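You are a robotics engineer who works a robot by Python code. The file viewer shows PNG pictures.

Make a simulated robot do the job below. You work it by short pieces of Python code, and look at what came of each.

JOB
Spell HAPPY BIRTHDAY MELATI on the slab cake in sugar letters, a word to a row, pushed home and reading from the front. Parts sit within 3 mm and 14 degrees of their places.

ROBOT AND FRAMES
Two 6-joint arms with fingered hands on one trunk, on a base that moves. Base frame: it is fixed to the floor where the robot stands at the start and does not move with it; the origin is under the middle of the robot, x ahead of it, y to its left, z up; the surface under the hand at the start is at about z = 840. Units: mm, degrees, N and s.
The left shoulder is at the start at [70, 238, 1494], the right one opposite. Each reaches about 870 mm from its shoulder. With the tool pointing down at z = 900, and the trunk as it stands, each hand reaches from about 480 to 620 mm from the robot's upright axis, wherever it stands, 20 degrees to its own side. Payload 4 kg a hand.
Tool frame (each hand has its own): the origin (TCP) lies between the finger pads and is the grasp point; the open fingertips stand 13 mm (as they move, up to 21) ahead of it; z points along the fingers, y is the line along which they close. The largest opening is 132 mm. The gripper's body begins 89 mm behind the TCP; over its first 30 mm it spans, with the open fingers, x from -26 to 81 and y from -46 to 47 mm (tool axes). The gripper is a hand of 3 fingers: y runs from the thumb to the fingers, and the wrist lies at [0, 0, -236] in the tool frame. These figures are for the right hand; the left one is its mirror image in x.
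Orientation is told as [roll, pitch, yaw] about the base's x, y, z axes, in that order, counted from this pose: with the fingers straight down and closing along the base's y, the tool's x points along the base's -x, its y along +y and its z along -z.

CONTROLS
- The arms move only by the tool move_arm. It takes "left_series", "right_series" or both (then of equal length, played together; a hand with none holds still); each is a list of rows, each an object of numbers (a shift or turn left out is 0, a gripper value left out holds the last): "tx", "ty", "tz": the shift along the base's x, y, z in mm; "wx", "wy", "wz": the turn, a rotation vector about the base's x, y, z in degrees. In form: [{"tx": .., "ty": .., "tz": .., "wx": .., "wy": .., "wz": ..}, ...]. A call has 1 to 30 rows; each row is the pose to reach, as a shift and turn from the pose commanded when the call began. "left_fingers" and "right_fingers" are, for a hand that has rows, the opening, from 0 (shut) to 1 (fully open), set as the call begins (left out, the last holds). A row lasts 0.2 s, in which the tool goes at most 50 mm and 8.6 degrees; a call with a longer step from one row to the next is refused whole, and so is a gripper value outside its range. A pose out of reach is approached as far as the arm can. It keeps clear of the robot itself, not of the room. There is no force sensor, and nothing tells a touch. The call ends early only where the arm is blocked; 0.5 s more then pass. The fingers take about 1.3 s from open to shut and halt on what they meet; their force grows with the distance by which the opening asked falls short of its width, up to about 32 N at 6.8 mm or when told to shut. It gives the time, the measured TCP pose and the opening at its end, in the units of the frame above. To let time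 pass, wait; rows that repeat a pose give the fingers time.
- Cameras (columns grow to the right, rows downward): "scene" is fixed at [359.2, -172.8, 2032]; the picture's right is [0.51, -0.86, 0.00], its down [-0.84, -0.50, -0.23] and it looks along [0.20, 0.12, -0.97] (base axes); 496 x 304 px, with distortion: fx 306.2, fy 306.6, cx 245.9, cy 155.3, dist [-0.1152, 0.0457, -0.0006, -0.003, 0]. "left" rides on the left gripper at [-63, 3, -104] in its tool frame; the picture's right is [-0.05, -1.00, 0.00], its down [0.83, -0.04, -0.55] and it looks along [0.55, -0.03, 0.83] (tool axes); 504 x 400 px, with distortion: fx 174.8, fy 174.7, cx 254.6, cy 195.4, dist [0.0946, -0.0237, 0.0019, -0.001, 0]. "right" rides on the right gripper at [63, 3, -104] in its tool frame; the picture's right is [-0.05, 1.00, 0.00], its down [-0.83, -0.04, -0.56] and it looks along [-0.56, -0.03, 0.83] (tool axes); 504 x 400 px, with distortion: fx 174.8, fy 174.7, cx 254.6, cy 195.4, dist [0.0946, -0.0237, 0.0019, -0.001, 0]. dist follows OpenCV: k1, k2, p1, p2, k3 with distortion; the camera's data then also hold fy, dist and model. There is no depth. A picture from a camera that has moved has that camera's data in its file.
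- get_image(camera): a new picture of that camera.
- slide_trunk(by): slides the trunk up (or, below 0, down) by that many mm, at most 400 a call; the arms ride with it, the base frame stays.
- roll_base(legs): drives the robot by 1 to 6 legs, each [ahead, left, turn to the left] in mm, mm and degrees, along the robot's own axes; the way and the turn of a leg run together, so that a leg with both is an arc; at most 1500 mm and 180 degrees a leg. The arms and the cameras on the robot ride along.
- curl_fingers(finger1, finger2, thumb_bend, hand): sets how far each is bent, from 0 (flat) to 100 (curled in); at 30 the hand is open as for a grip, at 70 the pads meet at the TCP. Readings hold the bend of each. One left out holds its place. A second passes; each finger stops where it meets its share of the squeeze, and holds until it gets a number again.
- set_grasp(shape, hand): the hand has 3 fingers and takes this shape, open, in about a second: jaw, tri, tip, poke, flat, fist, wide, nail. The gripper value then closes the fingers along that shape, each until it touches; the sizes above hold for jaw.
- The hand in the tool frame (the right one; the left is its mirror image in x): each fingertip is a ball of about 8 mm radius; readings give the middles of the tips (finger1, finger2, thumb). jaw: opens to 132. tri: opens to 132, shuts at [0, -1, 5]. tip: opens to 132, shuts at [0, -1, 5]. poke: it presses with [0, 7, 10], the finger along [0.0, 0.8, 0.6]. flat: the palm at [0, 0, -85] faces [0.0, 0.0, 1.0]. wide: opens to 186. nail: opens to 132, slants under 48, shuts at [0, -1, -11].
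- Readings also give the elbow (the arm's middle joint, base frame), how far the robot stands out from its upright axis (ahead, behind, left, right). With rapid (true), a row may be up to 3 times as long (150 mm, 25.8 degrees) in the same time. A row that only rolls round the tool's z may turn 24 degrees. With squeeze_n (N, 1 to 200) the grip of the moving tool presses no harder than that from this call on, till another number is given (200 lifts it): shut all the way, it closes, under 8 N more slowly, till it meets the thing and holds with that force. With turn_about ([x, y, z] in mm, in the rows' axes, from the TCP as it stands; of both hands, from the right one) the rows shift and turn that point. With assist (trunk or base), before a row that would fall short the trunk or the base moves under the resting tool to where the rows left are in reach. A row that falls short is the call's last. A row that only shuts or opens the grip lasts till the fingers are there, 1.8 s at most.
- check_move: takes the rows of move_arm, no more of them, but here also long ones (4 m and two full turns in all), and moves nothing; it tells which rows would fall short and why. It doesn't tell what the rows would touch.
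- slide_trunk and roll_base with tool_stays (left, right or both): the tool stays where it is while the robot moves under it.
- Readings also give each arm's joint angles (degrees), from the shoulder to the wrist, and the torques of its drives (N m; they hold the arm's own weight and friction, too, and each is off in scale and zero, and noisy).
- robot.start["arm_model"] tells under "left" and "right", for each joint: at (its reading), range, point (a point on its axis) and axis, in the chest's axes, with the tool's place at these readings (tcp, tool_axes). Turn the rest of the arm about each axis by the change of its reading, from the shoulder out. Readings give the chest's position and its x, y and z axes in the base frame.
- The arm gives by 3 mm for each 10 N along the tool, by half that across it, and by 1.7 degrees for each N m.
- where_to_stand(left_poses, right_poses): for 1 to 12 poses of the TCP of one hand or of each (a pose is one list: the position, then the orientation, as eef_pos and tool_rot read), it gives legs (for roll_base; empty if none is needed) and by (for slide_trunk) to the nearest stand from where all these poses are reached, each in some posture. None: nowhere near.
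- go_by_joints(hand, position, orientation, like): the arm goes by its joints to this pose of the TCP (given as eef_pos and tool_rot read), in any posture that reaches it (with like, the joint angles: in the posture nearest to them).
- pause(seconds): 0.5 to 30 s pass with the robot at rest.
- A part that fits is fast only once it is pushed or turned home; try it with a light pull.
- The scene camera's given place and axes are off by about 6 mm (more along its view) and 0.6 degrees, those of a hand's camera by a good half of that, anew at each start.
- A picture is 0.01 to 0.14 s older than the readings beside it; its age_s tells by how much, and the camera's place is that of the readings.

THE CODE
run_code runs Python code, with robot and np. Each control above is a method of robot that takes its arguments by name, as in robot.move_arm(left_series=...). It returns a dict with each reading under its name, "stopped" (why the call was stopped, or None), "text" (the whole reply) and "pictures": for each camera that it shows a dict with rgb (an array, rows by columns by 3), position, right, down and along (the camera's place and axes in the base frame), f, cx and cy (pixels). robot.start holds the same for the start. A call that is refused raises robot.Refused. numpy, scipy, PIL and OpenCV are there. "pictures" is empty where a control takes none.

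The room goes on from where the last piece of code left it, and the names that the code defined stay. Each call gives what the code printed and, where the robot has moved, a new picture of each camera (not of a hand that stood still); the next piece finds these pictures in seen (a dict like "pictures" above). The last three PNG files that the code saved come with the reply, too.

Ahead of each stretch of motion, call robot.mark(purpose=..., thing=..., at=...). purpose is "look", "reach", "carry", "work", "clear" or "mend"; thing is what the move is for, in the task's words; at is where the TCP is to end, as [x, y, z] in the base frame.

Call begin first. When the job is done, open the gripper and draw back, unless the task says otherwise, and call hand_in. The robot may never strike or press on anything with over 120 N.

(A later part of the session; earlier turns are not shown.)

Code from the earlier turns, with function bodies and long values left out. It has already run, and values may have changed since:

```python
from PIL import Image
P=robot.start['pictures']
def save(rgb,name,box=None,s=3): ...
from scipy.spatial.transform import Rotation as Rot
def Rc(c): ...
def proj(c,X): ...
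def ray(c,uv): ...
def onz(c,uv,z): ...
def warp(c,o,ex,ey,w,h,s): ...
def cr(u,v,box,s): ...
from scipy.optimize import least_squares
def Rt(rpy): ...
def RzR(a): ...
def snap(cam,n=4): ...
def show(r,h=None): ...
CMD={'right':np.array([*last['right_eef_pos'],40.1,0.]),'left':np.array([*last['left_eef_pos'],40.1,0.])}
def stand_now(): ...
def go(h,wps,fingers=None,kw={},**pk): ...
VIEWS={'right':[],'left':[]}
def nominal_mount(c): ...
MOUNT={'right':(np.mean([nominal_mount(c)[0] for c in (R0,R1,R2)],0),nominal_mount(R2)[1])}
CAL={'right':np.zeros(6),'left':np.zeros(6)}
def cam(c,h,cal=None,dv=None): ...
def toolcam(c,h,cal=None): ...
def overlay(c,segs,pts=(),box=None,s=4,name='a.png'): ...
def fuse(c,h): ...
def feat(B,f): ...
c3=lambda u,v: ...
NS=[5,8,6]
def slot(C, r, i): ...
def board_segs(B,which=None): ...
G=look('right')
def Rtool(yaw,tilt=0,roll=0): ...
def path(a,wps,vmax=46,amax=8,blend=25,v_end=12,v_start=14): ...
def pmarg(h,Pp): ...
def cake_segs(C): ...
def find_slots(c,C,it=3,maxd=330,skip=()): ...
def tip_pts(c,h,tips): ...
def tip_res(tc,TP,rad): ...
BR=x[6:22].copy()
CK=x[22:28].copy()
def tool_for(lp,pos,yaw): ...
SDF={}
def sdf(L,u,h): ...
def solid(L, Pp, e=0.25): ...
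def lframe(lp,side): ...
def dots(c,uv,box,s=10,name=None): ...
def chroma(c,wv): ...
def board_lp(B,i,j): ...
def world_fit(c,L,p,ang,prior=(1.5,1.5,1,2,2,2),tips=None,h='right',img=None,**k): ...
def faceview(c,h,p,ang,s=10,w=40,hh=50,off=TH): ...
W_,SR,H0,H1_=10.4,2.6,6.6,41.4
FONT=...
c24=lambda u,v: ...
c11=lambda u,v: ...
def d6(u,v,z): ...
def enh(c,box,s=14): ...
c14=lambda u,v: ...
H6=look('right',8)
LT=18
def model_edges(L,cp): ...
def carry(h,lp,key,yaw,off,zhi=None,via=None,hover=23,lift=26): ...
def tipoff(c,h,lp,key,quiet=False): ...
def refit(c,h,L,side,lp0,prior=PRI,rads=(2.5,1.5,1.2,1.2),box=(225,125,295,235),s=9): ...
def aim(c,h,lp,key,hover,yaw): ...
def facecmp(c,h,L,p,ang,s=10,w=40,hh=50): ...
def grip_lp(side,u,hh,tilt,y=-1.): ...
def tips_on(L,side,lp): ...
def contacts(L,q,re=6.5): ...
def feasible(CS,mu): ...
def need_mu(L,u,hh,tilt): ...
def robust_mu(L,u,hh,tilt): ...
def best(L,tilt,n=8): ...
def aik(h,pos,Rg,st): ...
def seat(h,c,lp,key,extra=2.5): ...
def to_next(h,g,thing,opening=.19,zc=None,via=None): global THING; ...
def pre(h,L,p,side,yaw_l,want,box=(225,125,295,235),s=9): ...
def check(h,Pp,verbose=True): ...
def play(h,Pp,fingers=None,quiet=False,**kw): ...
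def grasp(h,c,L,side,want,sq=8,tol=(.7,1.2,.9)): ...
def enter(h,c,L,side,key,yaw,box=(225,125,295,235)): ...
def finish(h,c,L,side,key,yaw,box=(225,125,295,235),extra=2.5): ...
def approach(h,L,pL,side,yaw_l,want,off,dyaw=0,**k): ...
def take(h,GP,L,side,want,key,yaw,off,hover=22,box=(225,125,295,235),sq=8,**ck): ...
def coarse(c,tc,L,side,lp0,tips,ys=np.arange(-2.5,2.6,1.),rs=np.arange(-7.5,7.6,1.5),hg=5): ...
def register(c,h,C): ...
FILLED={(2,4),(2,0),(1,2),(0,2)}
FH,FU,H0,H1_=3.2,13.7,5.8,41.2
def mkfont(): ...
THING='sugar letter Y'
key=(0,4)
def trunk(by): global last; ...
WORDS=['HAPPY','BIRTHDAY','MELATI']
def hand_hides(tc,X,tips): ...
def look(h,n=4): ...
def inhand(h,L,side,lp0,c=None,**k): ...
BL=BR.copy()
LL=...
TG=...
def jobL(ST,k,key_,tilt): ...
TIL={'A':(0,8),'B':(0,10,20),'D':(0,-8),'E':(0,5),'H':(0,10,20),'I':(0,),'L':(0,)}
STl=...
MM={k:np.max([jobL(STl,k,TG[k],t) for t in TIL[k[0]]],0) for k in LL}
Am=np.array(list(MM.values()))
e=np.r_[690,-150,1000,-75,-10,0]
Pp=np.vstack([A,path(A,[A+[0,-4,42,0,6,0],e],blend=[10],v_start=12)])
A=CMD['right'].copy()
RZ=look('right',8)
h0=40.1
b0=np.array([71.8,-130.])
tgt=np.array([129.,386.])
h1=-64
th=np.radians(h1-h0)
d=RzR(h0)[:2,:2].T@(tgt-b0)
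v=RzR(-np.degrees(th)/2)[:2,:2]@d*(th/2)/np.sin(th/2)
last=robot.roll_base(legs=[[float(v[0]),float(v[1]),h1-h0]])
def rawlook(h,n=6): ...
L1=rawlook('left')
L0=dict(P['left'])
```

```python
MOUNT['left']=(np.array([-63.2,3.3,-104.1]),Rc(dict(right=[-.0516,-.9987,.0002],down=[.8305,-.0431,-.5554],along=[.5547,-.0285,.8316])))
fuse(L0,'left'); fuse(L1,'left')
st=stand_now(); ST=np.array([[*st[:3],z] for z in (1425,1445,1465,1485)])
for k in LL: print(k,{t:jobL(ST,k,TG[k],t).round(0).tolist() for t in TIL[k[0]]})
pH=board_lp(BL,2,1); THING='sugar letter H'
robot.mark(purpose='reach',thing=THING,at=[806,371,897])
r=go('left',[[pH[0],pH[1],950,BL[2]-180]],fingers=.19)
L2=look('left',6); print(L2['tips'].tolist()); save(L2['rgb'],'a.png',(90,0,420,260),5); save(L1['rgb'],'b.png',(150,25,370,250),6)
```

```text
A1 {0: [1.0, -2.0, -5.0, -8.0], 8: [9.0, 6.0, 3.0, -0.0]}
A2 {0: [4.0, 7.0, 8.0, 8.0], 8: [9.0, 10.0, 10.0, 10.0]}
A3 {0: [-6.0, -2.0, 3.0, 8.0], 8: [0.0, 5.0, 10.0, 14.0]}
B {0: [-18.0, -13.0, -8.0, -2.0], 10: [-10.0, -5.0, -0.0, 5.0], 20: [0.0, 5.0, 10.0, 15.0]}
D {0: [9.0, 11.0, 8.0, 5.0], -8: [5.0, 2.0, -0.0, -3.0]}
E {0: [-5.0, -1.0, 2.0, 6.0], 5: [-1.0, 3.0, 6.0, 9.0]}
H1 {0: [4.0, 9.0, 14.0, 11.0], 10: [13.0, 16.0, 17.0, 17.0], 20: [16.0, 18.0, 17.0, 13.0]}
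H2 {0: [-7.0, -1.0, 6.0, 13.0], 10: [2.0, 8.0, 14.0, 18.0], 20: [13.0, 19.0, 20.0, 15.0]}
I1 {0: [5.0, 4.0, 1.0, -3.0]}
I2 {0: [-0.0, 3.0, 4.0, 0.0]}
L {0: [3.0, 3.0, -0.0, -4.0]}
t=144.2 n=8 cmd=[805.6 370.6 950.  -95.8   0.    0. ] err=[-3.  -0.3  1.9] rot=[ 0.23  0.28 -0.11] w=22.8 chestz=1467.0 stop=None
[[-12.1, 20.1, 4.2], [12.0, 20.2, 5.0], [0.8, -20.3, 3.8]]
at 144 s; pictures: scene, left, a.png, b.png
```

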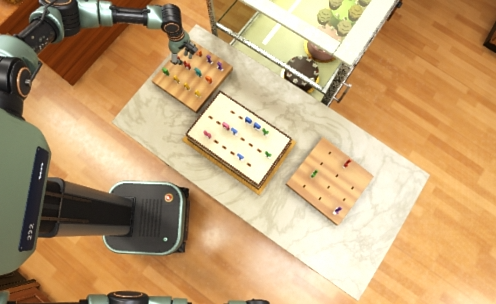

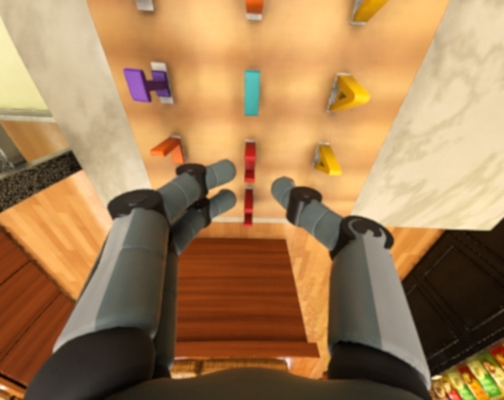

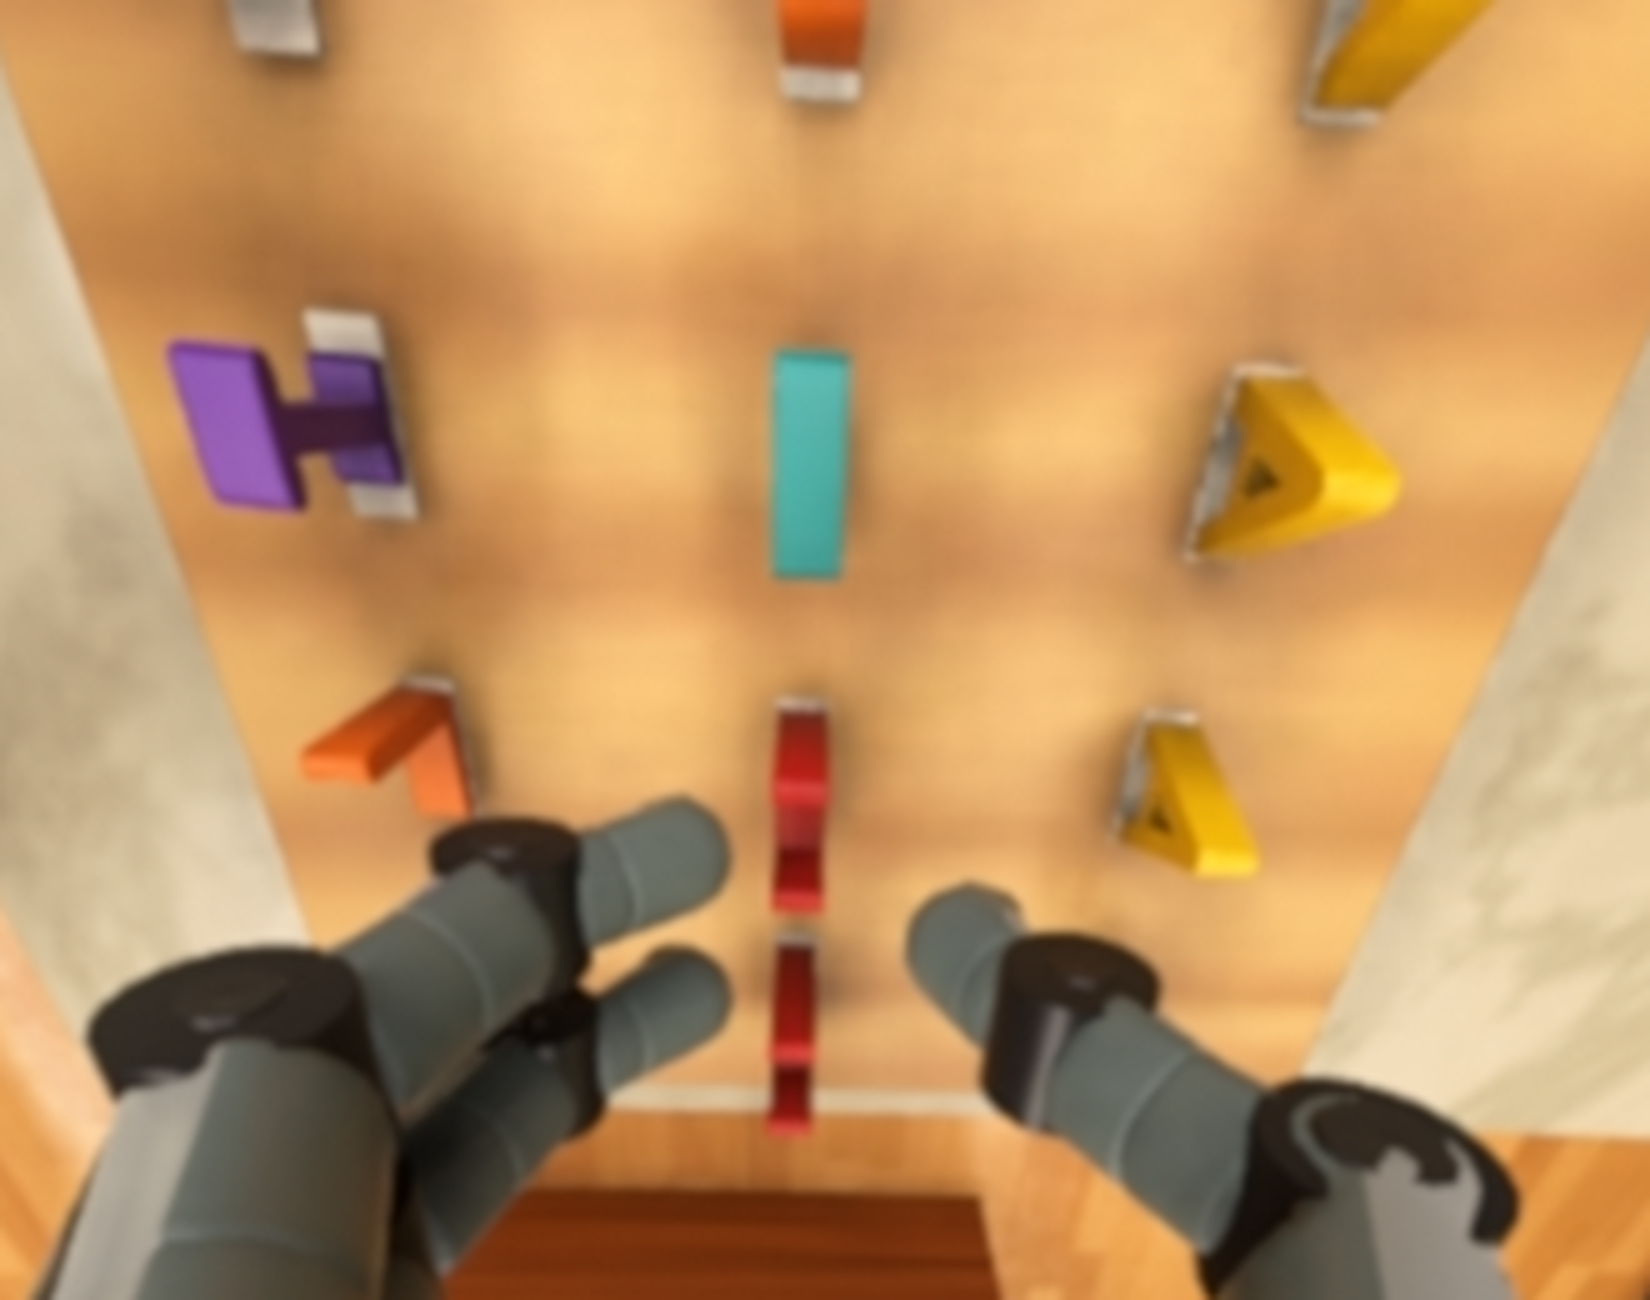

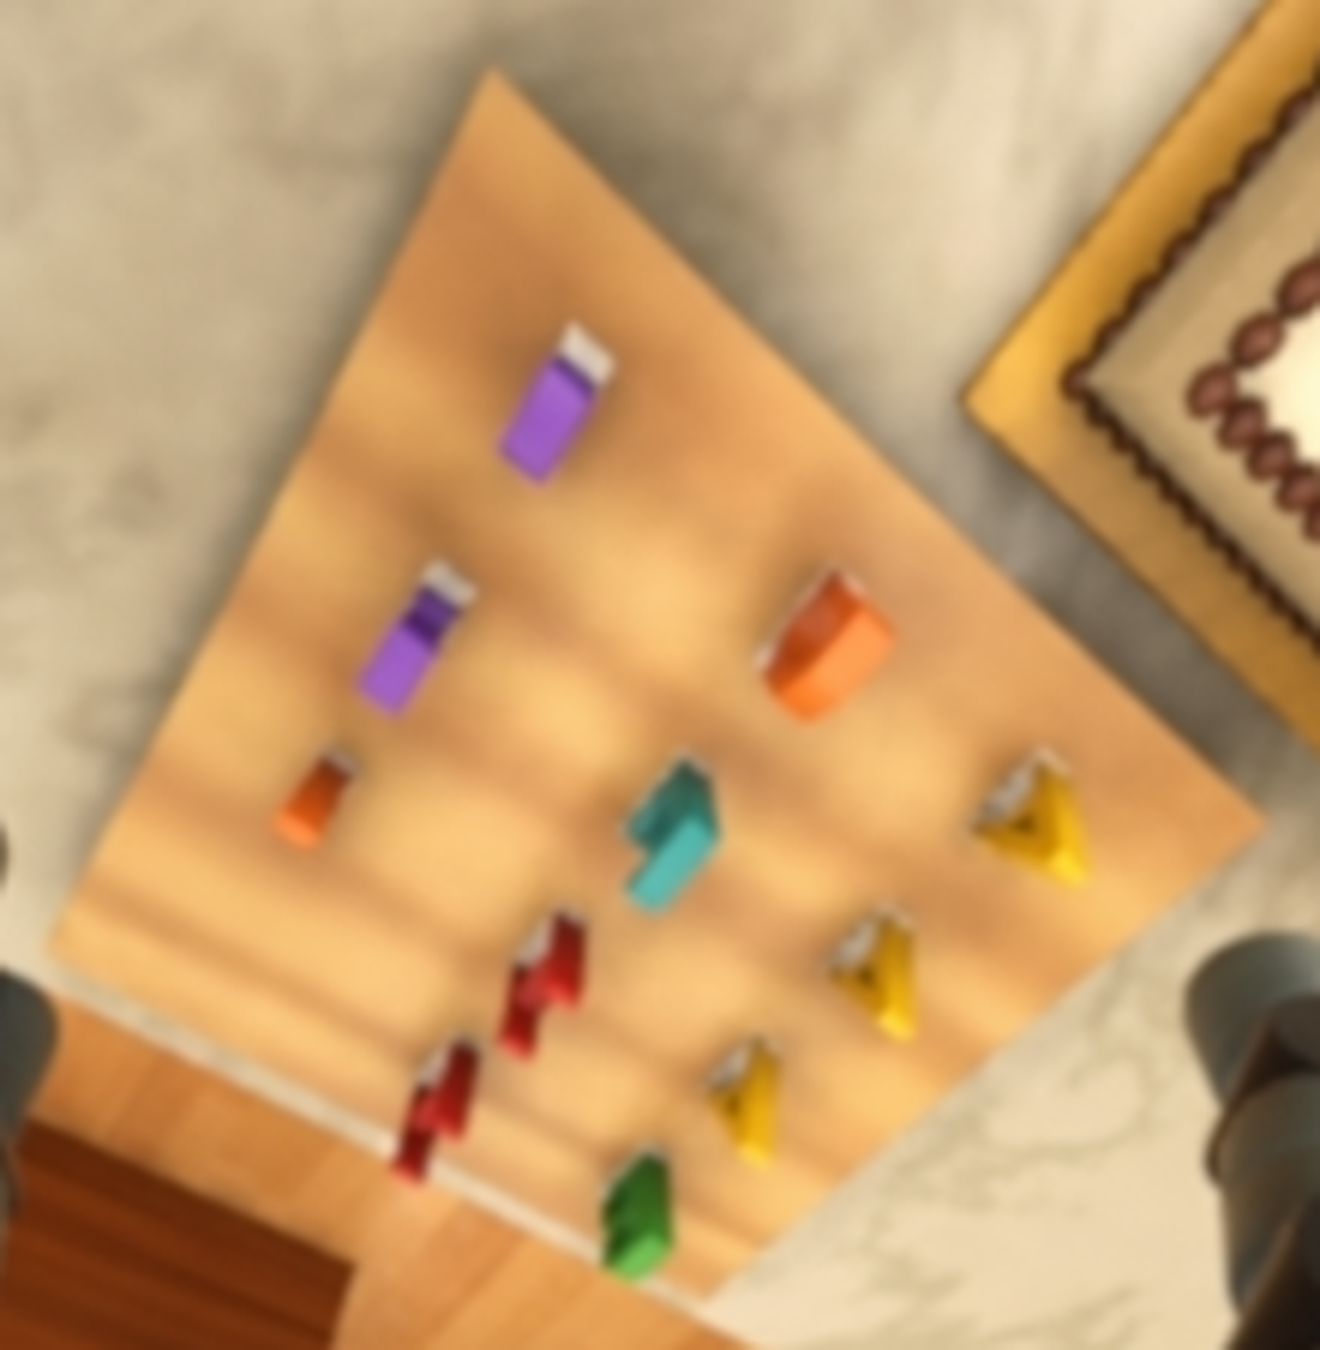

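```python
a5=lambda u,v: cr(u,v,(90,0),5); a6=lambda u,v: cr(u,v,(150,25),6)
OL=[(0,('c',-1,-1),a6(492,66)),(0,('c',-1,1),a6(1270,822)),(0,('c',1,-1),a6(45,958)),(0,('c',1,1),a6(700,1305)),
(0,('f',0,0,-1,-1),a6(573,321)),(0,('f',0,0,-1,1),a6(617,361)),(0,('f',1,0,-1,-1),a6(439,560)),(0,('f',1,0,-1,1),a6(478,590)),
(1,('f',1,0,-1,-1),a5(303,311)),(1,('f',1,0,-1,1),a5(378,314)),(1,('f',1,0,1,1),a5(416,519)),(1,('f',1,0,1,-1),a5(354,516)),(1,('f',0,0,1,-1),a5(239,50)),(1,('f',0,0,1,1),a5(319,54)),
(1,('f',0,1,1,-1),a5(783,97)),(1,('f',0,1,1,1),a5(860,101)),(1,('t',1,1,1,-1),a5(774,579)),(1,('t',1,1,1,1),a5(842,579)),(1,('t',1,1,-1,-1),a5(776,350)),(1,('t',1,1,-1,1),a5(852,352)),
(1,('f',2,0,-1,1),a5(453,680)),(1,('f',2,1,-1,-1),a5(779,699)),(1,('f',2,1,-1,1),a5(827,700)),(1,('f',2,2,-1,-1),a5(1146,710)),(1,('f',2,2,-1,1),a5(1199,713)),(1,('f',1,2,-1,-1),a5(1236,365)),(1,('f',1,2,-1,1),a5(1304,368))]
EL=[(1,1,-1,a5(0,60)),(1,1,-1,a5(310,940)),(1,1,1,a5(1650,340)),(1,1,1,a5(1305,1065)),(1,0,1,a5(620,1087)),(1,0,1,a5(980,1093))]
CAL['left']=np.zeros(6); L1['slots']=find_slots(cam(L1,'left'),CK,skip=FILLED,it=4); print(list(L1['slots']))
for k,uv in {(0,0):(1408,75),(1,1):(1428,276),(1,0):(1312,367)}.items(): print(k,L1['slots'].get(k),c3(*uv)); L1['slots'].setdefault(k,np.array(c3(*uv)))
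TPL=tip_pts(L1,'left',[[-12,74.2,5],[12,74.2,5],[0,-75.3,4.3]])+tip_pts(L2,'left',[[-12,19.9,4.8],[12,19.9,4.8],[0,-20.3,4.3]])
VL=[L1,L2]
def resL(x):
    cal=x[:6]; B=x[6:22]; rad=x[22:24]; dv=x[24:].reshape(-1,6); cs=[cam(c,'left',cal,d) for c,d in zip(VL,dv)]; o=[]
    for k,f,uv in OL: o+=list((proj(cs[k],feat(B,f))[0]-uv)/.45)
    for k,ax,sg,uv in EL: q=RzR(B[2]).T@(onz(cs[k],uv,B[3])[0]-[B[0],B[1],B[3]]); o.append((q[ax]-sg*B[4+ax]/2)/.7)
    for c,v in zip(cs,VL):
        if v.get('slots'): o+=list(((proj(c,[slot(CK,*k) for k in v['slots']])-np.array(list(v['slots'].values())))/.3).ravel())
    o+=tip_res(toolcam(L2,'left',cal),TPL,rad)+list((rad-8)/.4)
    o+=list((B[3:]-BR[3:])/[.5,.7,.7,.2,.3,.4,.3,.4,.1,.1,.4,.15,.1])+list((B[:2]-BL[:2])/3)
    o+=list(cal/[3,3,3,.35,.35,.35])+list((dv/[.6,.6,.6,.1,.1,.1]).ravel()); return np.array(o)
s=least_squares(resL,np.r_[np.zeros(6),BL,8,8,np.zeros(12)],loss='soft_l1'); x=s.x; sd_=np.sqrt(np.diag(np.linalg.inv(s.jac.T@s.jac)))
print('cal',x[:6].round(2),sd_[:6].round(2)); print('B',x[6:22].round(2),sd_[6:10].round(2),x[22:24]); print(x[24:].reshape(-1,6).round(2)); print((resL(x)[:2*len(OL)]*.45).round(1),resL(x)[2*len(OL):2*len(OL)+12].round(1),s.cost)
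CAL['left']=x[:6].copy(); BL=x[6:22].copy()
for c,d in zip(VL,x[24:].reshape(-1,6)): c['dv']=d
SDF.clear(); FONT['I']=[[(0,H0),(0,H1_)],[(-6.7,H1_),(6.7,H1_)],[(-6.7,H0),(6.7,H0)]]
Image.fromarray(np.vstack([np.hstack([facecmp(c,'left',L,board_lp(BL,i,j),BL[2]) for c,L,i,j in rw]) for rw in (((L2,'I',1,0),(L2,'L',2,0),(L2,'A',1,2),(L2,'A',2,2)),((L1,'A',0,2),(L1,'B',3,2),(L1,'D',0,1),(L1,'H',2,1)))])).save('a.png')
```

```text
[(1, 0)]
(0, 0) None (469.0, 24.666666666666668)
(1, 1) None (475.6666666666667, 91.66666666666667)
(1, 0) [436.73004266 122.39388846] (437.0, 122.0)
cal [ 0.64 -1.04  2.93  0.22 -0.35  0.09] [0.5  0.49 0.52 0.13 0.16 0.15]
B [793.54 346.88  84.53 869.31 239.49 249.85  55.84  75.1   -0.26  -9.95   2.64  13.95   5.4   43.62  12.83   4.95] [0.57 0.56 0.16 0.45] [7.86575208 8.04809589]
[[ 0.09  0.83  0.17  0.01  0.02 -0.07]
 [-0.08 -0.02  0.08 -0.04 -0.    0.01]]
[-0.   0.   0.4  0.1 -0.5 -0.6  1.1 -0.3  0.3  0.4 -0.1  0.2 -0.2 -0.2 -0.2 -0.1  0.1 -0.3 -0.6  0.4  0.5  0.1  0.2 -0.3 -0.1 -0.4  0.1  0.3  0.  -0.2 -0.3 -0.  -0.  -0.5  0.   0.2 -0.2 -0.   0.2
  0.5 -0.1  0.4 -0.1  0.   0.9  0.3  0.   0.3  0.1 -0.   0.3  0.1 -0.1 -0.2] [ 0.2 -0.2  1.2  0.2  1.3 -0.3  0.4  0.9 -0.4 -1.6 -0.2  1.2] 22.883762953040133
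at 144 s; pictures: a.png
```

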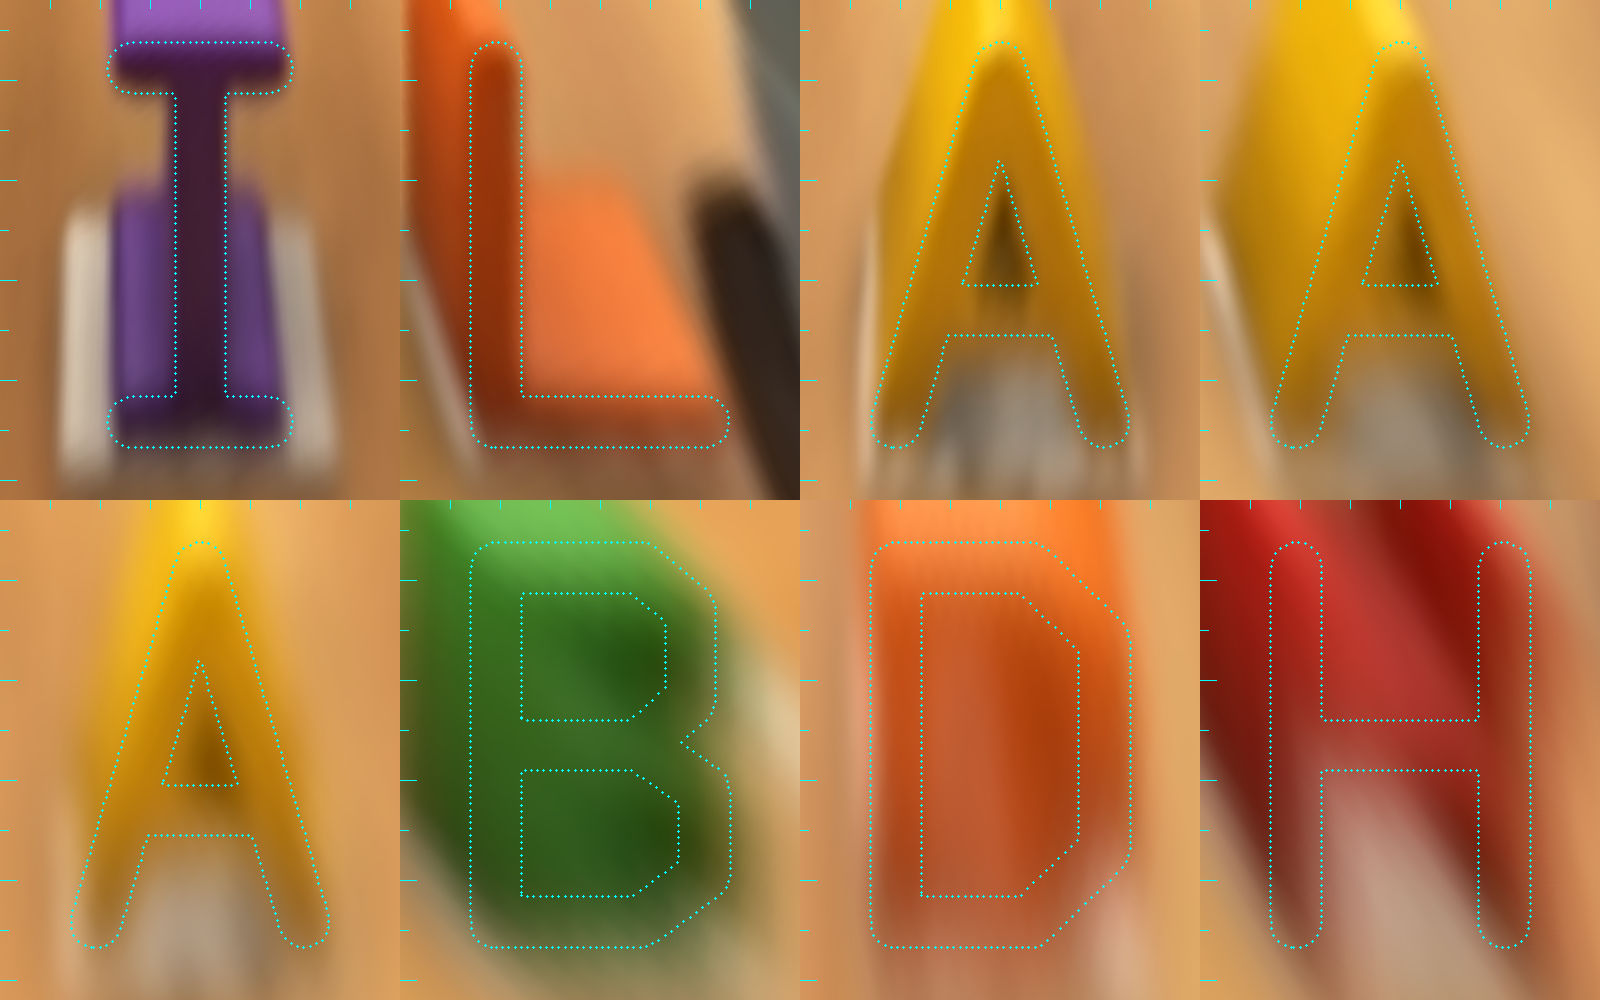

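```python
FONT['I']=[[(0,H0),(0,H1_)],[(-6.3,H1_),(6.3,H1_)],[(-6.3,H0),(6.3,H0)]]; FONT['A']=[[(-W_,H0),(0,H1_),(W_,H0)],[(-7.5,15.4),(7.5,15.4)]]; SDF.clear()
def onx(tc,uv,x): v=ray(tc,uv)[0]; return tc['position']+v*(x-tc['position'][0])/v[0]
tc=toolcam(G,'right'); print('closed',[onx(tc,uv,x).round(0).tolist() for uv,x in (((301,167),21),((347,191),22.5),((219.5,190.5),10),((165,216),12))])
tc=toolcam(L2,'left'); print('open 23',[onx(tc,a5(*uv),x).round(0).tolist() for uv,x in (((505,850),-21),((222,1010),-22.5),((1080,980),-10),((1385,1155),-12))])
for L,ts in (('A',(0,8,15)),('I',(0,8,15,30)),('L',(0,)),('D',(-15,-8,0,8)),('E',(0,8,35,45)),('B',(0,10,20)),('H',(0,10,20))):
    print(L,{t:best(L,t,4) for t in ts} if L not in 'AL' else '')
for t in (0,5,8,12): print('A',t,[(u,hh,round(robust_mu('A',u,hh,t),2)) for u in (-1,0) for hh in (14,15,16)])
print('L',[(u,hh,round(robust_mu('L',u,hh,0),2)) for u in (-1,0) for hh in (8.5,9,10)])
```

```text
closed [[21.0, 26.0, -16.0], [22.0, 38.0, -45.0], [10.0, -23.0, -20.0], [12.0, -44.0, -44.0]]
open 23 [[-21.0, 34.0, -16.0], [-22.0, 44.0, -47.0], [-10.0, -29.0, -19.0], [-12.0, -47.0, -47.0]]
A 
I {0: [0.19, 0.0, 41.0], 8: [0.31, 0.0, 41.0], 15: [0.47, 0.0, 41.0], 30: [1.03, 0.0, 41.0]}
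L 
D {-15: [0.16, -1.0, 39.5], -8: [0.22, -1.5, 39.5], 0: [0.34, -2.0, 39.5], 8: [0.34, -2.5, 39.0]}
E {0: [0.06, 0.0, 41.0], 8: [0.06, -0.5, 40.0], 35: [0.5, 0.0, 38.0], 45: [0.62, -7.0, 33.0]}
B {0: [0.19, -1.5, 22.0], 10: [0.12, -1.0, 25.0], 20: [0.09, -1.0, 23.5]}
H {0: [0.06, 0.0, 22.5], 10: [0.09, 0.0, 23.5], 20: [0.09, -0.5, 22.5]}
A 0 [(-1, 14, 0.44), (-1, 15, 0.5), (-1, 16, 0.53), (0, 14, 0.12), (0, 15, 0.25), (0, 16, 0.28)]
A 5 [(-1, 14, 0.41), (-1, 15, 0.44), (-1, 16, 0.44), (0, 14, 0.22), (0, 15, 0.19), (0, 16, 0.34)]
A 8 [(-1, 14, 0.38), (-1, 15, 0.38), (-1, 16, 0.41), (0, 14, 0.34), (0, 15, 0.22), (0, 16, 0.25)]
A 12 [(-1, 14, 0.31), (-1, 15, 0.34), (-1, 16, 0.38), (0, 14, 0.34), (0, 15, 0.25), (0, 16, 0.25)]
L [(-1, 8.5, 0.28), (-1, 9, 0.47), (-1, 10, 0.78), (0, 8.5, 0.25), (0, 9, 0.34), (0, 10, 0.78)]
at 144 s; pictures: none, as the robot has not moved
```

```python
ONBOARD={k:(k[0],board_lp(BL,*v),BL[2]) for k,v in LL.items()}
def boxdist(X,p,ang,half,z0,z1):
    q=(X-p)@RzR(ang); d=np.maximum(np.abs(q-[0,0,(z0+z1)/2])-[half[0],half[1],(z1-z0)/2],0); return np.linalg.norm(d,axis=-1)
def clearance(Pp,A,lp=None,skip=()):
    K=np.vstack([A,Pp]); K=np.array([np.interp(np.linspace(0,len(K)-1,len(K)*5),np.arange(len(K)),K[:,j]) for j in range(6)]).T
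    S=[(x,y,z,r) for x in(-12,12) for y,z,r in((12,5,8),(20,5,8),(34,-16,10),(39,-31,9),(44,-47,13))]+[(0,y,z,r) for y,z,r in((-12,4,8),(-20,4,8),(-29,-19,11),(-38,-33,10),(-47,-47,14))]+[(-63,3,-104,28),(0,0,-110,40)]
    if lp is not None:
        Rl=Rot.from_rotvec(lp[3:],degrees=True).as_matrix(); S+=[(*(lp[:3]+Rl@[u,0,z]),r) for u,z,r in((-10,-2,6),(10,-2,6),(0,7,5),(0,14,5))]
    S=np.array(S,float); X=np.array([S[:,:3]@Rtool(*k[3:]).T+k[:3] for k in K]); out=[]
    obs=[(k,slot(CK,*k),CK[2]-90) for k in FILLED]+[(k,v[1],v[2]) for k,v in ONBOARD.items()]
    for k,p,a in obs:
        if k not in skip: out.append(((boxdist(X,p,a,(14,5.3),0,44)-S[:,3]).min().round(0),k))
    cen=np.r_[CK[:2],CK[3]]
    for sx,sy,hx,hy in ((1,0,5,175),(-1,0,5,175),(0,1,115,5),(0,-1,115,5)): out.append(((boxdist(X,cen+RzR(CK[2])@[sx*110,sy*170,0],CK[2],(hx,hy),-60,8)-S[:,3]).min().round(0),'piping'))
    return sorted(out,key=lambda t:t[0])[:2]
def run(h,Pp,fingers=None,lp=None,skip=(),need=3):
    cl=clearance(Pp,CMD[h],lp,skip); q,m=pmarg(h,Pp); print('rows',len(Pp),'clear',[(float(a),b) for a,b in cl],'margin',m.min().round(0),'q2',q[:,1].min().round(0),'q7',q[:,6].min().round(0))
    if cl[0][0]<need: raise RuntimeError('too close')
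    if len(Pp)>30:
        raise RuntimeError('too long')
    return play(h,Pp,fingers)
def fitrows(A,wps,blend,n,**k):
    for f in (1,1.15,1.3,1.5,1.8):
        Pp=path(A,wps,blend=blend,amax=8.3,vmax=46,v_start=k.get('v_start',10)*f,v_end=k.get('v_end',10)*f)
        if len(Pp)<=n: break
    return Pp
def mixp(A,p,f,fr,z):
    w=A+(p-A)*f; w[3:]=(A+(p-A)*fr)[3:]; w[2]=z; return w
def carry(h,lp,key,yaw,off,hover=23,zadd=0):
    A=CMD[h].copy(); tg=slot(CK,*key); p=tool_for(lp,tg+[0,0,hover],yaw); p[:3]-=off; zhi=CK[3]+44+LT+6+(p[2]-tg[2]-hover)+zadd
    robot.mark(purpose='carry',thing=THING,at=(p[:3]-[0,0,hover]).round(0).tolist())
    wps=[mixp(A,p,0,0,A[2]+32),mixp(A,p,.02,.12,A[2]+72),mixp(A,p,.25,.32,zhi),mixp(A,p,.85,.8,zhi),mixp(A,p,1,.93,zhi-8),mixp(A,p,1,1,p[2]+8),p]
    ONBOARD.pop(NAME,None); return run(h,fitrows(A,wps,[7,25,40,40,25,4],30),lp=lp)
def approach(h,name,want,off,dyaw=0,opening=.19,zend=0,box=(215,125,285,235)):
    global THING,NAME
    L=name[0]; pL=ONBOARD[name][1]; g=tool_for(want,pL,BL[2]-180); g[:3]-=off; g[3]-=dyaw; g[2]+=zend; A=CMD[h].copy(); zc=CK[3]+44+13+12
    THING='sugar letter '+L; NAME=name; robot.mark(purpose='reach',thing=THING,at=g[:3].round(0).tolist())
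    if abs(g[3]-A[3])>90: Pp=np.vstack([A,fitrows(A,[mixp(A,g,0,0,zc),mixp(A,g,.2,.2,zc+5),mixp(A,g,.75,.7,zc),mixp(A,g,1,.95,BL[3]+44+13+22),mixp(A,g,1,1,BL[3]+44+13+6),g],[8,40,40,15,5],29,v_start=12)])
    else: Pp=path(A,[mixp(A,g,1,1,BL[3]+44+13+6),g],blend=8,v_end=10)
    run(h,Pp,opening,skip=(name,key))
    return pre(h,L,pL,1,BL[2]-180,want,box=box)
BX=(215,125,285,235); YC=CK[2]-270
want=grip_lp(1,0,23.8,0,y=-.5); key=None
GP=approach('left','H1',want,[-2.8,-.3,1.8],-.1)
Image.fromarray(np.hstack([GP['raw'],GP['im']])).resize((840,660)).save('a.png')
Image.fromarray(np.hstack([facecmp(GP,'left',L,board_lp(BL,i,j),BL[2]) for L,i,j in (('I',1,0),('L',2,0),('A',1,2),('B',3,2))])).save('b.png')
```

```text
rows 4 clear [(22.0, 'L'), (23.0, 'H2')] margin 21.0 q2 50.0 q7 36.0
t=145.5 n=4 cmd=[809.4 373.7 895.9 -95.4   0.    0. ] err=[-3.6  0.2  2.2] rot=[ 0.14  0.39 -0.13] w=24.2 chestz=1467.1 stop=None
want [ 0.  -0.5 28.4  0.   0.   0. ] by arm [-0.  -0.1 28.2 -0.4 -0.1 -0. ] fit [ 0.   0.6 28.1 -0.2 -0.4  0.1] 81 0.24 err [-3.  -0.3  1.6]
tips on [[11.8, 23.4, -1.2], [-0.2, 23.9, -2.2], [-12.2, 23.2, -0.8]]
at 146 s; pictures: scene, left, a.png, b.png
```

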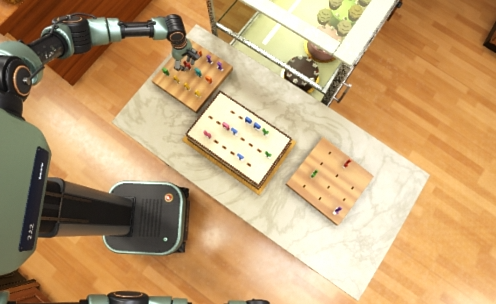

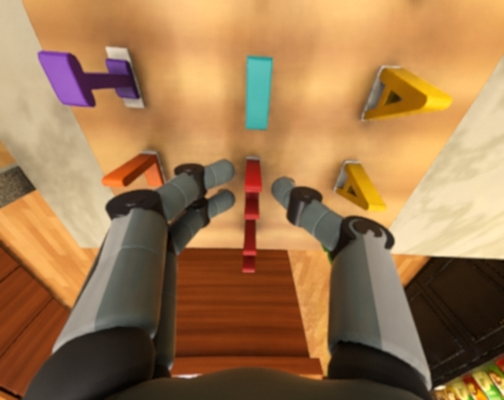

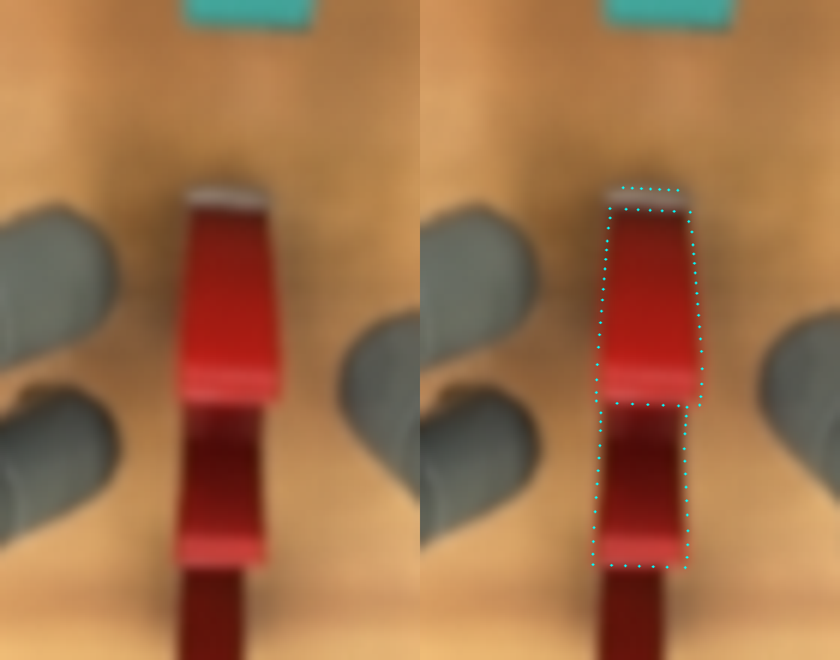

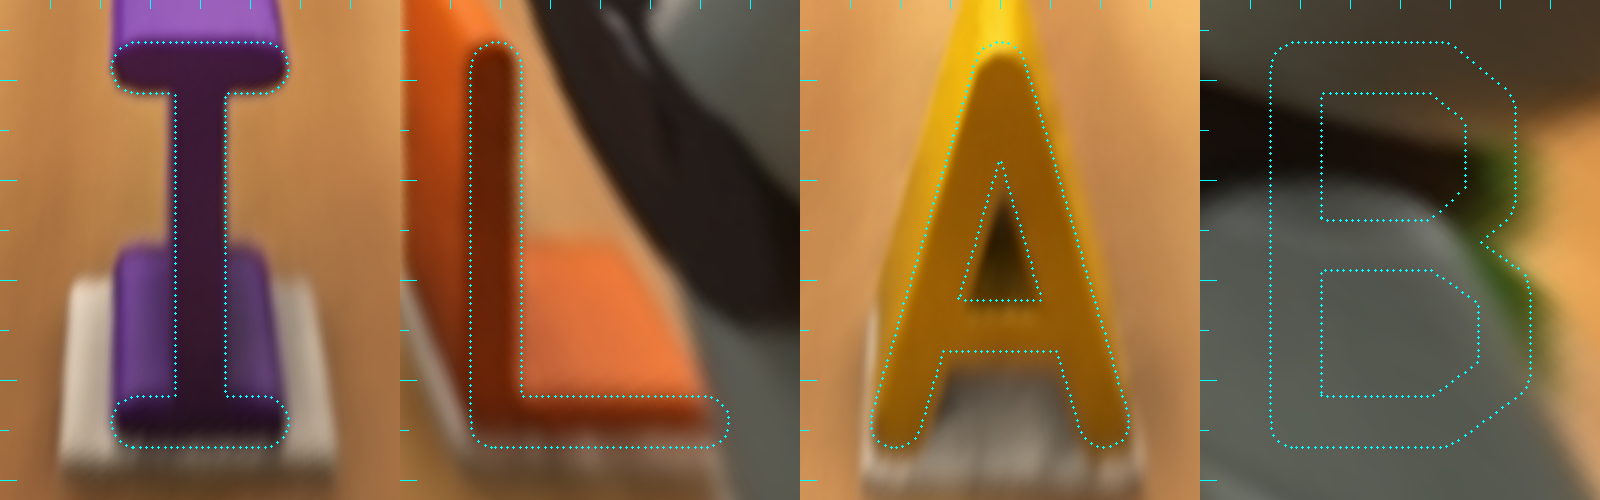

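```python
FONT['A']=[[(-W_,H0),(0,H1_),(W_,H0)],[(-7.6,15.),(7.6,15.)]]; SDF.clear()
def grasp(h,c,L,side,want,sq=7,tol=(.7,1.3,.9)):
    lp=c['lp'].copy(); d=lp[:3]-want[:3]; A=CMD[h].copy()
    if (abs(d)>tol).any():
        A[:3]+=cam(c,h)['Rtool']@(d*.9); play(h,[A],quiet=True); lp[:3]=want[:3]
    play(h,[A],fingers=0,squeeze_n=sq,quiet=True)
    lp[2]-=.6; k=inhand(h,L,side,lp,prior=(.7,1.5,.7,2,.7,2),box=BX); t=k['tips']; k['gap']=t[:2,1].mean()-t[2,1]
    print('tips on',np.array(tips_on(L,side,k['lp'])).tolist(),'gap',k['gap'].round(1),t.tolist()); return k
def take(GP,want,key_,off,hover=23,sq=7,tol=(.7,1.3,.9),mingap=21,G1=None,**ck):
    global key
    h='left'; L=NAME[0]; key=key_; assert WORDS[key[0]][key[1]]==L and key not in FILLED
    if G1 is None:
        assert np.abs(GP['lp'][:3]-want[:3]).max()<4
        GP['lp'][[0,2]]=.65*GP['lp'][[0,2]]+.35*GP['lp0'][[0,2]]
        G1=grasp(h,GP,L,1,want,sq,tol)
    if not mingap<G1['gap']<26: Image.fromarray(np.hstack([G1['raw'],G1['im']])).save('a.png'); raise RuntimeError('grip')
    lpc=G1['lp'].copy(); lpc[3:]=0,lpc[4],0; lpc[1]=-.5
    carry(h,lpc,key,YC,np.array(off,float),hover=hover,**ck)
    HH=inhand(h,L,1,lpc,box=BX); register(HH,h,CK); tipoff(HH,h,HH['lp'],key)
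    Image.fromarray(np.hstack([G1['im'],HH['im']])).resize((840,660)).save('a.png'); return HH
HH=take(GP,want,(1,4),[-1.5,0,1.5],hover=25)
```

```text
in hand [-0.1  0.2 27.2 -1.5 -0.5  0.2] 76 0.24 w 4.7 err [-3.  -0.5  1.5]
tips on [[11.9, 22.5, -1.1], [-0.1, 23.0, -2.1], [-12.1, 22.3, -0.9]] gap 21.6 [[-11.8, 10.3, 5.8], [12.6, 9.5, 6.5], [0.2, -11.7, 3.3]]
rows 28 clear [(1.0, (1, 3)), (14.0, (1, 2))] margin 12.0 q2 6.0 q7 -127.0
Traceback (most recent call last):
  File "code79", line 22, in <module>
    HH=take(GP,want,(1,4),[-1.5,0,1.5],hover=25)
  File "code79", line 19, in take
    carry(h,lpc,key,YC,np.array(off,float),hover=hover,**ck)
    ~~~~~^^^^^^^^^^^^^^^^^^^^^^^^^^^^^^^^^^^^^^^^^^^^^^^^^^^
  File "code78", line 34, in carry
    ONBOARD.pop(NAME,None); return run(h,fitrows(A,wps,[7,25,40,40,25,4],30),lp=lp)
                                   ~~~^^^^^^^^^^^^^^^^^^^^^^^^^^^^^^^^^^^^^^^^^^^^^
  File "code78", line 19, in run
    if cl[0][0]<need: raise RuntimeError('too close')
                      ^^^^^^^^^^^^^^^^^^^^^^^^^^^^^^^
RuntimeError: too close
at 147 s; pictures: scene, left
```

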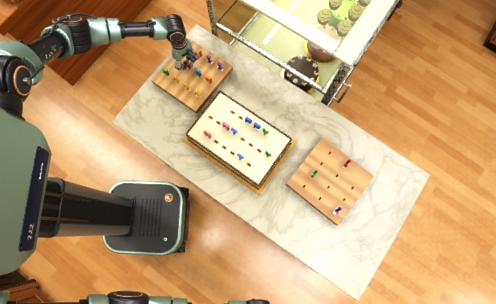

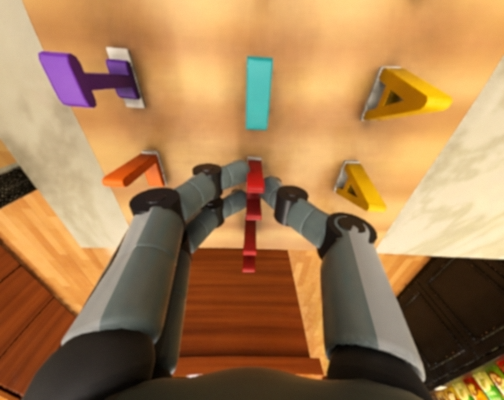

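```python
def carry(h,lp,key,yaw,off,hover=23,zadd=0):
    A=CMD[h].copy(); tg=slot(CK,*key); p=tool_for(lp,tg+[0,0,hover],yaw); p[:3]-=off; zhi=CK[3]+44+LT+9+(p[2]-tg[2]-hover)+zadd
    robot.mark(purpose='carry',thing=THING,at=(p[:3]-[0,0,hover]).round(0).tolist())
    wps=[mixp(A,p,0,0,A[2]+32),mixp(A,p,.02,.12,A[2]+72),mixp(A,p,.25,.32,zhi),mixp(A,p,.8,.72,zhi),mixp(A,p,1,.9,zhi-2),mixp(A,p,1,1,p[2]+8),p]
    ONBOARD.pop(NAME,None); return run(h,fitrows(A,wps,[7,25,40,40,20,4],30),lp=lp,need=4)
G1=VIEWS['left'][-1]
HH=take(GP,want,(1,4),[-1.5,0,1.5],hover=25,G1=G1)
```

```text
rows 28 clear [(5.0, (1, 3)), (15.0, (1, 2))] margin 11.0 q2 6.0 q7 -127.0
t=153.8 n=28 cmd=[ 644.1   10.2  961.1 -274.9    0.5   -0. ] err=[-2.3 -0.8  1. ] rot=[-0.13 -0.09  0.09] w=4.2 chestz=1466.5 stop=None
in hand [-0.2 -1.5 27.7  1.6 -0.6  0.7] 75 0.34 w 4.2 err [-2.4 -0.2 -0. ]
slots 2 dv [-0.1  1.1  3.4  0.   0.   0.2] max 0.11
top [-1.4  0.8 70.4] foot [-0.1  0.8 26.4] tip [0.5 0.9 8.4] yaw -0.4
at 154 s; pictures: scene, left, a.png
```

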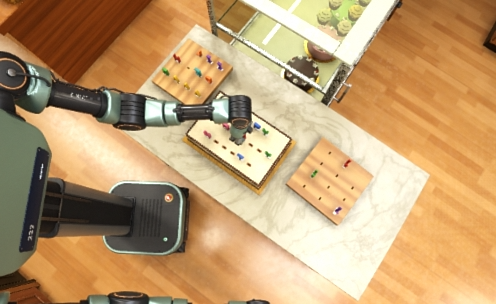

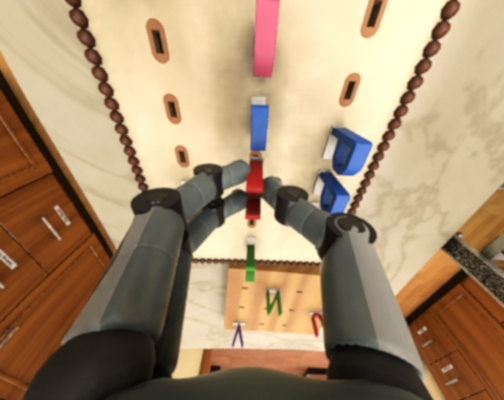

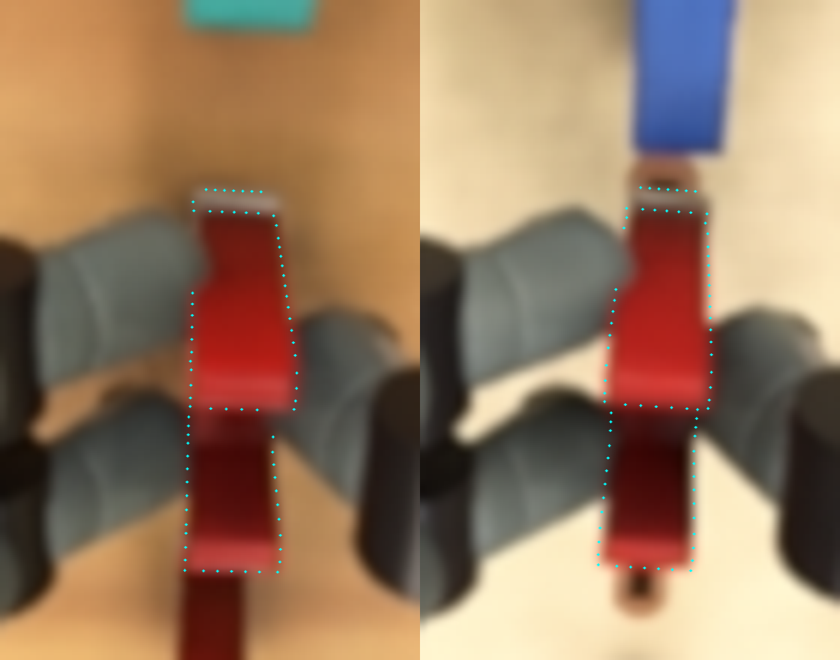

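```python
def find_slots(c,C,it=4,maxd=330,skip=(),verbose=False):
    out={}; Rz=RzR(C[2]); s=3; W,Hh=28,18
    for r_ in range(3):
        for i in range(NS[r_]):
            if (r_,i) in skip: continue
            p=slot(C,r_,i); ok=np.linalg.norm(p-c['position'])<maxd
            for k in range(it):
                if not ok: break
                uv=proj(c,[p+Rz@[a*Hh/2,b*W/2,0] for a in(-1,1) for b in(-1,1)])
                if uv.min()<0 or uv[:,0].max()>c['rgb'].shape[1]-1 or uv[:,1].max()>c['rgb'].shape[0]-1: ok=False; break
                o=p-Rz[:,1]*(W/2-.5/s)-Rz[:,0]*(Hh/2-.5/s); im=warp(c,o,Rz[:,1],Rz[:,0],W,Hh,s).astype(float); b=im[...,2]+im[...,1]
                yy,xx=np.mgrid[:b.shape[0],:b.shape[1]]; m=np.ones(b.shape,bool); m[2:-2,2:-2]=False
                Am=np.c_[np.ones(m.sum()),xx[m],yy[m]]; w=b[m]>np.percentile(b[m],25); co=np.linalg.lstsq(Am[w],b[m][w],rcond=None)[0]; bg=co[0]+co[1]*xx+co[2]*yy
                rel=b/np.maximum(bg,1); al=np.clip((1-rel-.09)/.18,0,1); ar=al.sum()/s/s
                if ar<50: ok=False; break
                p=o+Rz[:,1]*(al*xx).sum()/al.sum()/s+Rz[:,0]*(al*yy).sum()/al.sum()/s
            if ok and verbose: print((r_,i),round(ar),rel[m].min().round(2),bg.mean().round(0),(Rz.T@(p-slot(C,r_,i))).round(1))
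            if ok and 150<ar<250 and rel[m].min()>.83 and bg.mean()>260: out[(r_,i)]=proj(c,p)[0]
    return out
HH['slots']=find_slots(cam(HH,'left',dv=np.zeros(6)),CK,skip=FILLED,verbose=True); print(list(HH['slots']))
print(find_slots(cam(L1,'left'),CK,skip=FILLED,verbose=True)); print(find_slots(cam(H6,'right'),CK,skip=[(2,4)],verbose=True).keys())
overlay(cam(HH,'left',dv=np.zeros(6)),cake_segs(CK),box=(120,0,420,240),s=4);
```

```text
(0, 1) 207 0.93 441.0 [-1.  -0.8  0. ]
(1, 4) 388 0.19 295.0 [ 0.7 -6.7  0. ]
(1, 5) 463 0.08 179.0 [ 0.3 -0.9  0. ]
(1, 6) 397 0.07 337.0 [ 0.6 10.6  0. ]
(2, 1) 205 0.97 384.0 [ 1.8 -1.2  0. ]
(2, 2) 208 0.97 418.0 [ 1.7 -0.3  0. ]
(2, 3) 220 0.2 414.0 [ 2.1 -0.2  0. ]
(2, 5) 293 0.61 142.0 [ 1.6 -4.1  0. ]
[(0, 1), (2, 1), (2, 2)]
(0, 0) 216 0.99 468.0 [-0.3  0.1  0. ]
(1, 0) 219 0.99 455.0 [ 0.4 -0.   0. ]
{(0, 0): array([468.93273042,  24.51196624]), (1, 0): array([436.71457169, 122.40550234])}
(0, 2) 220 0.98 446.0 [0.1 0.  0. ]
(0, 3) 221 0.98 434.0 [-0. -0.  0.]
(0, 4) 219 0.98 424.0 [-0.1  0.1  0. ]
(1, 3) 216 0.97 430.0 [0. 0. 0.]
(1, 4) 216 0.98 418.0 [-0.   0.1  0. ]
(1, 5) 288 0.18 342.0 [ 0.4 -6.5  0. ]
(1, 6) 361 0.15 167.0 [2.2 0.2 0. ]
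(1, 7) 238 0.52 176.0 [ 2.1 -7.6  0. ]
(2, 2) 214 0.97 417.0 [0.1 0.1 0. ]
(2, 3) 216 0.96 391.0 [0. 0. 0.]
(2, 5) 252 0.76 391.0 [0.2 2.9 0. ]
dict_keys([(0, 2), (0, 3), (0, 4), (1, 3), (1, 4), (2, 2), (2, 3)])
at 154 s; pictures: a.png
```

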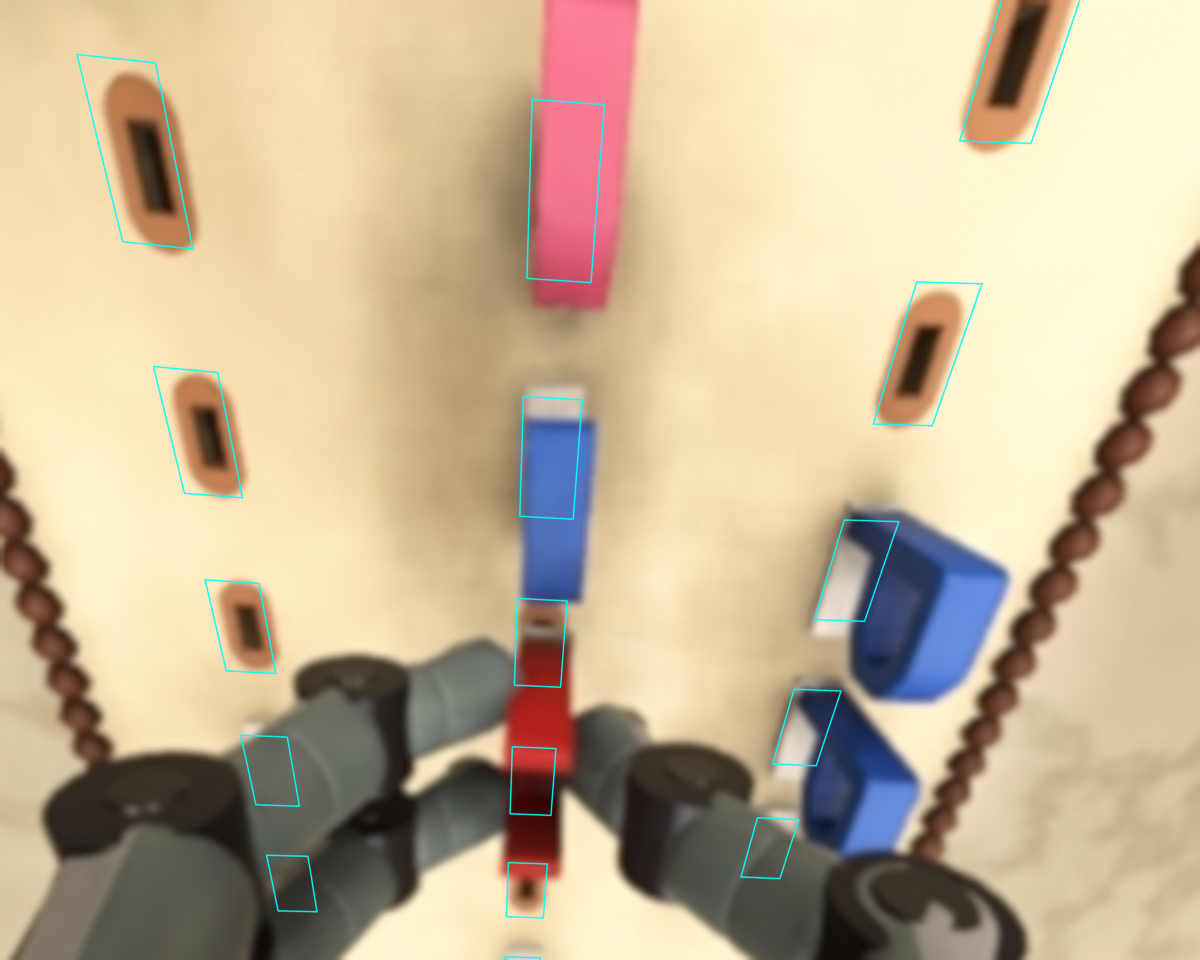

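```python
overlay(cam(GP,'left'),board_segs(BL),box=(60,30,420,270),s=5);
print(HH['tcp_read']-HH['cmd'][:3],HH['tcp']-HH['cmd'][:3],GP['tcp_read']-GP['cmd'][:3],GP['tcp']-GP['cmd'][:3],L2['tcp_read']-L2['cmd'][:3],L2['tcp']-L2['cmd'][:3])
```

```text
[-2.30275369 -0.81379758  0.99695673] [-2.40769866 -0.24002915 -0.01632206] [-3.57602797  0.1812969   2.19094846] [-3.0426673  -0.28085769  1.5589676 ] [-3.01930741 -0.31057834  1.9       ] [-2.26473559  0.10015229  1.86997446]
at 154 s; pictures: a.png
```

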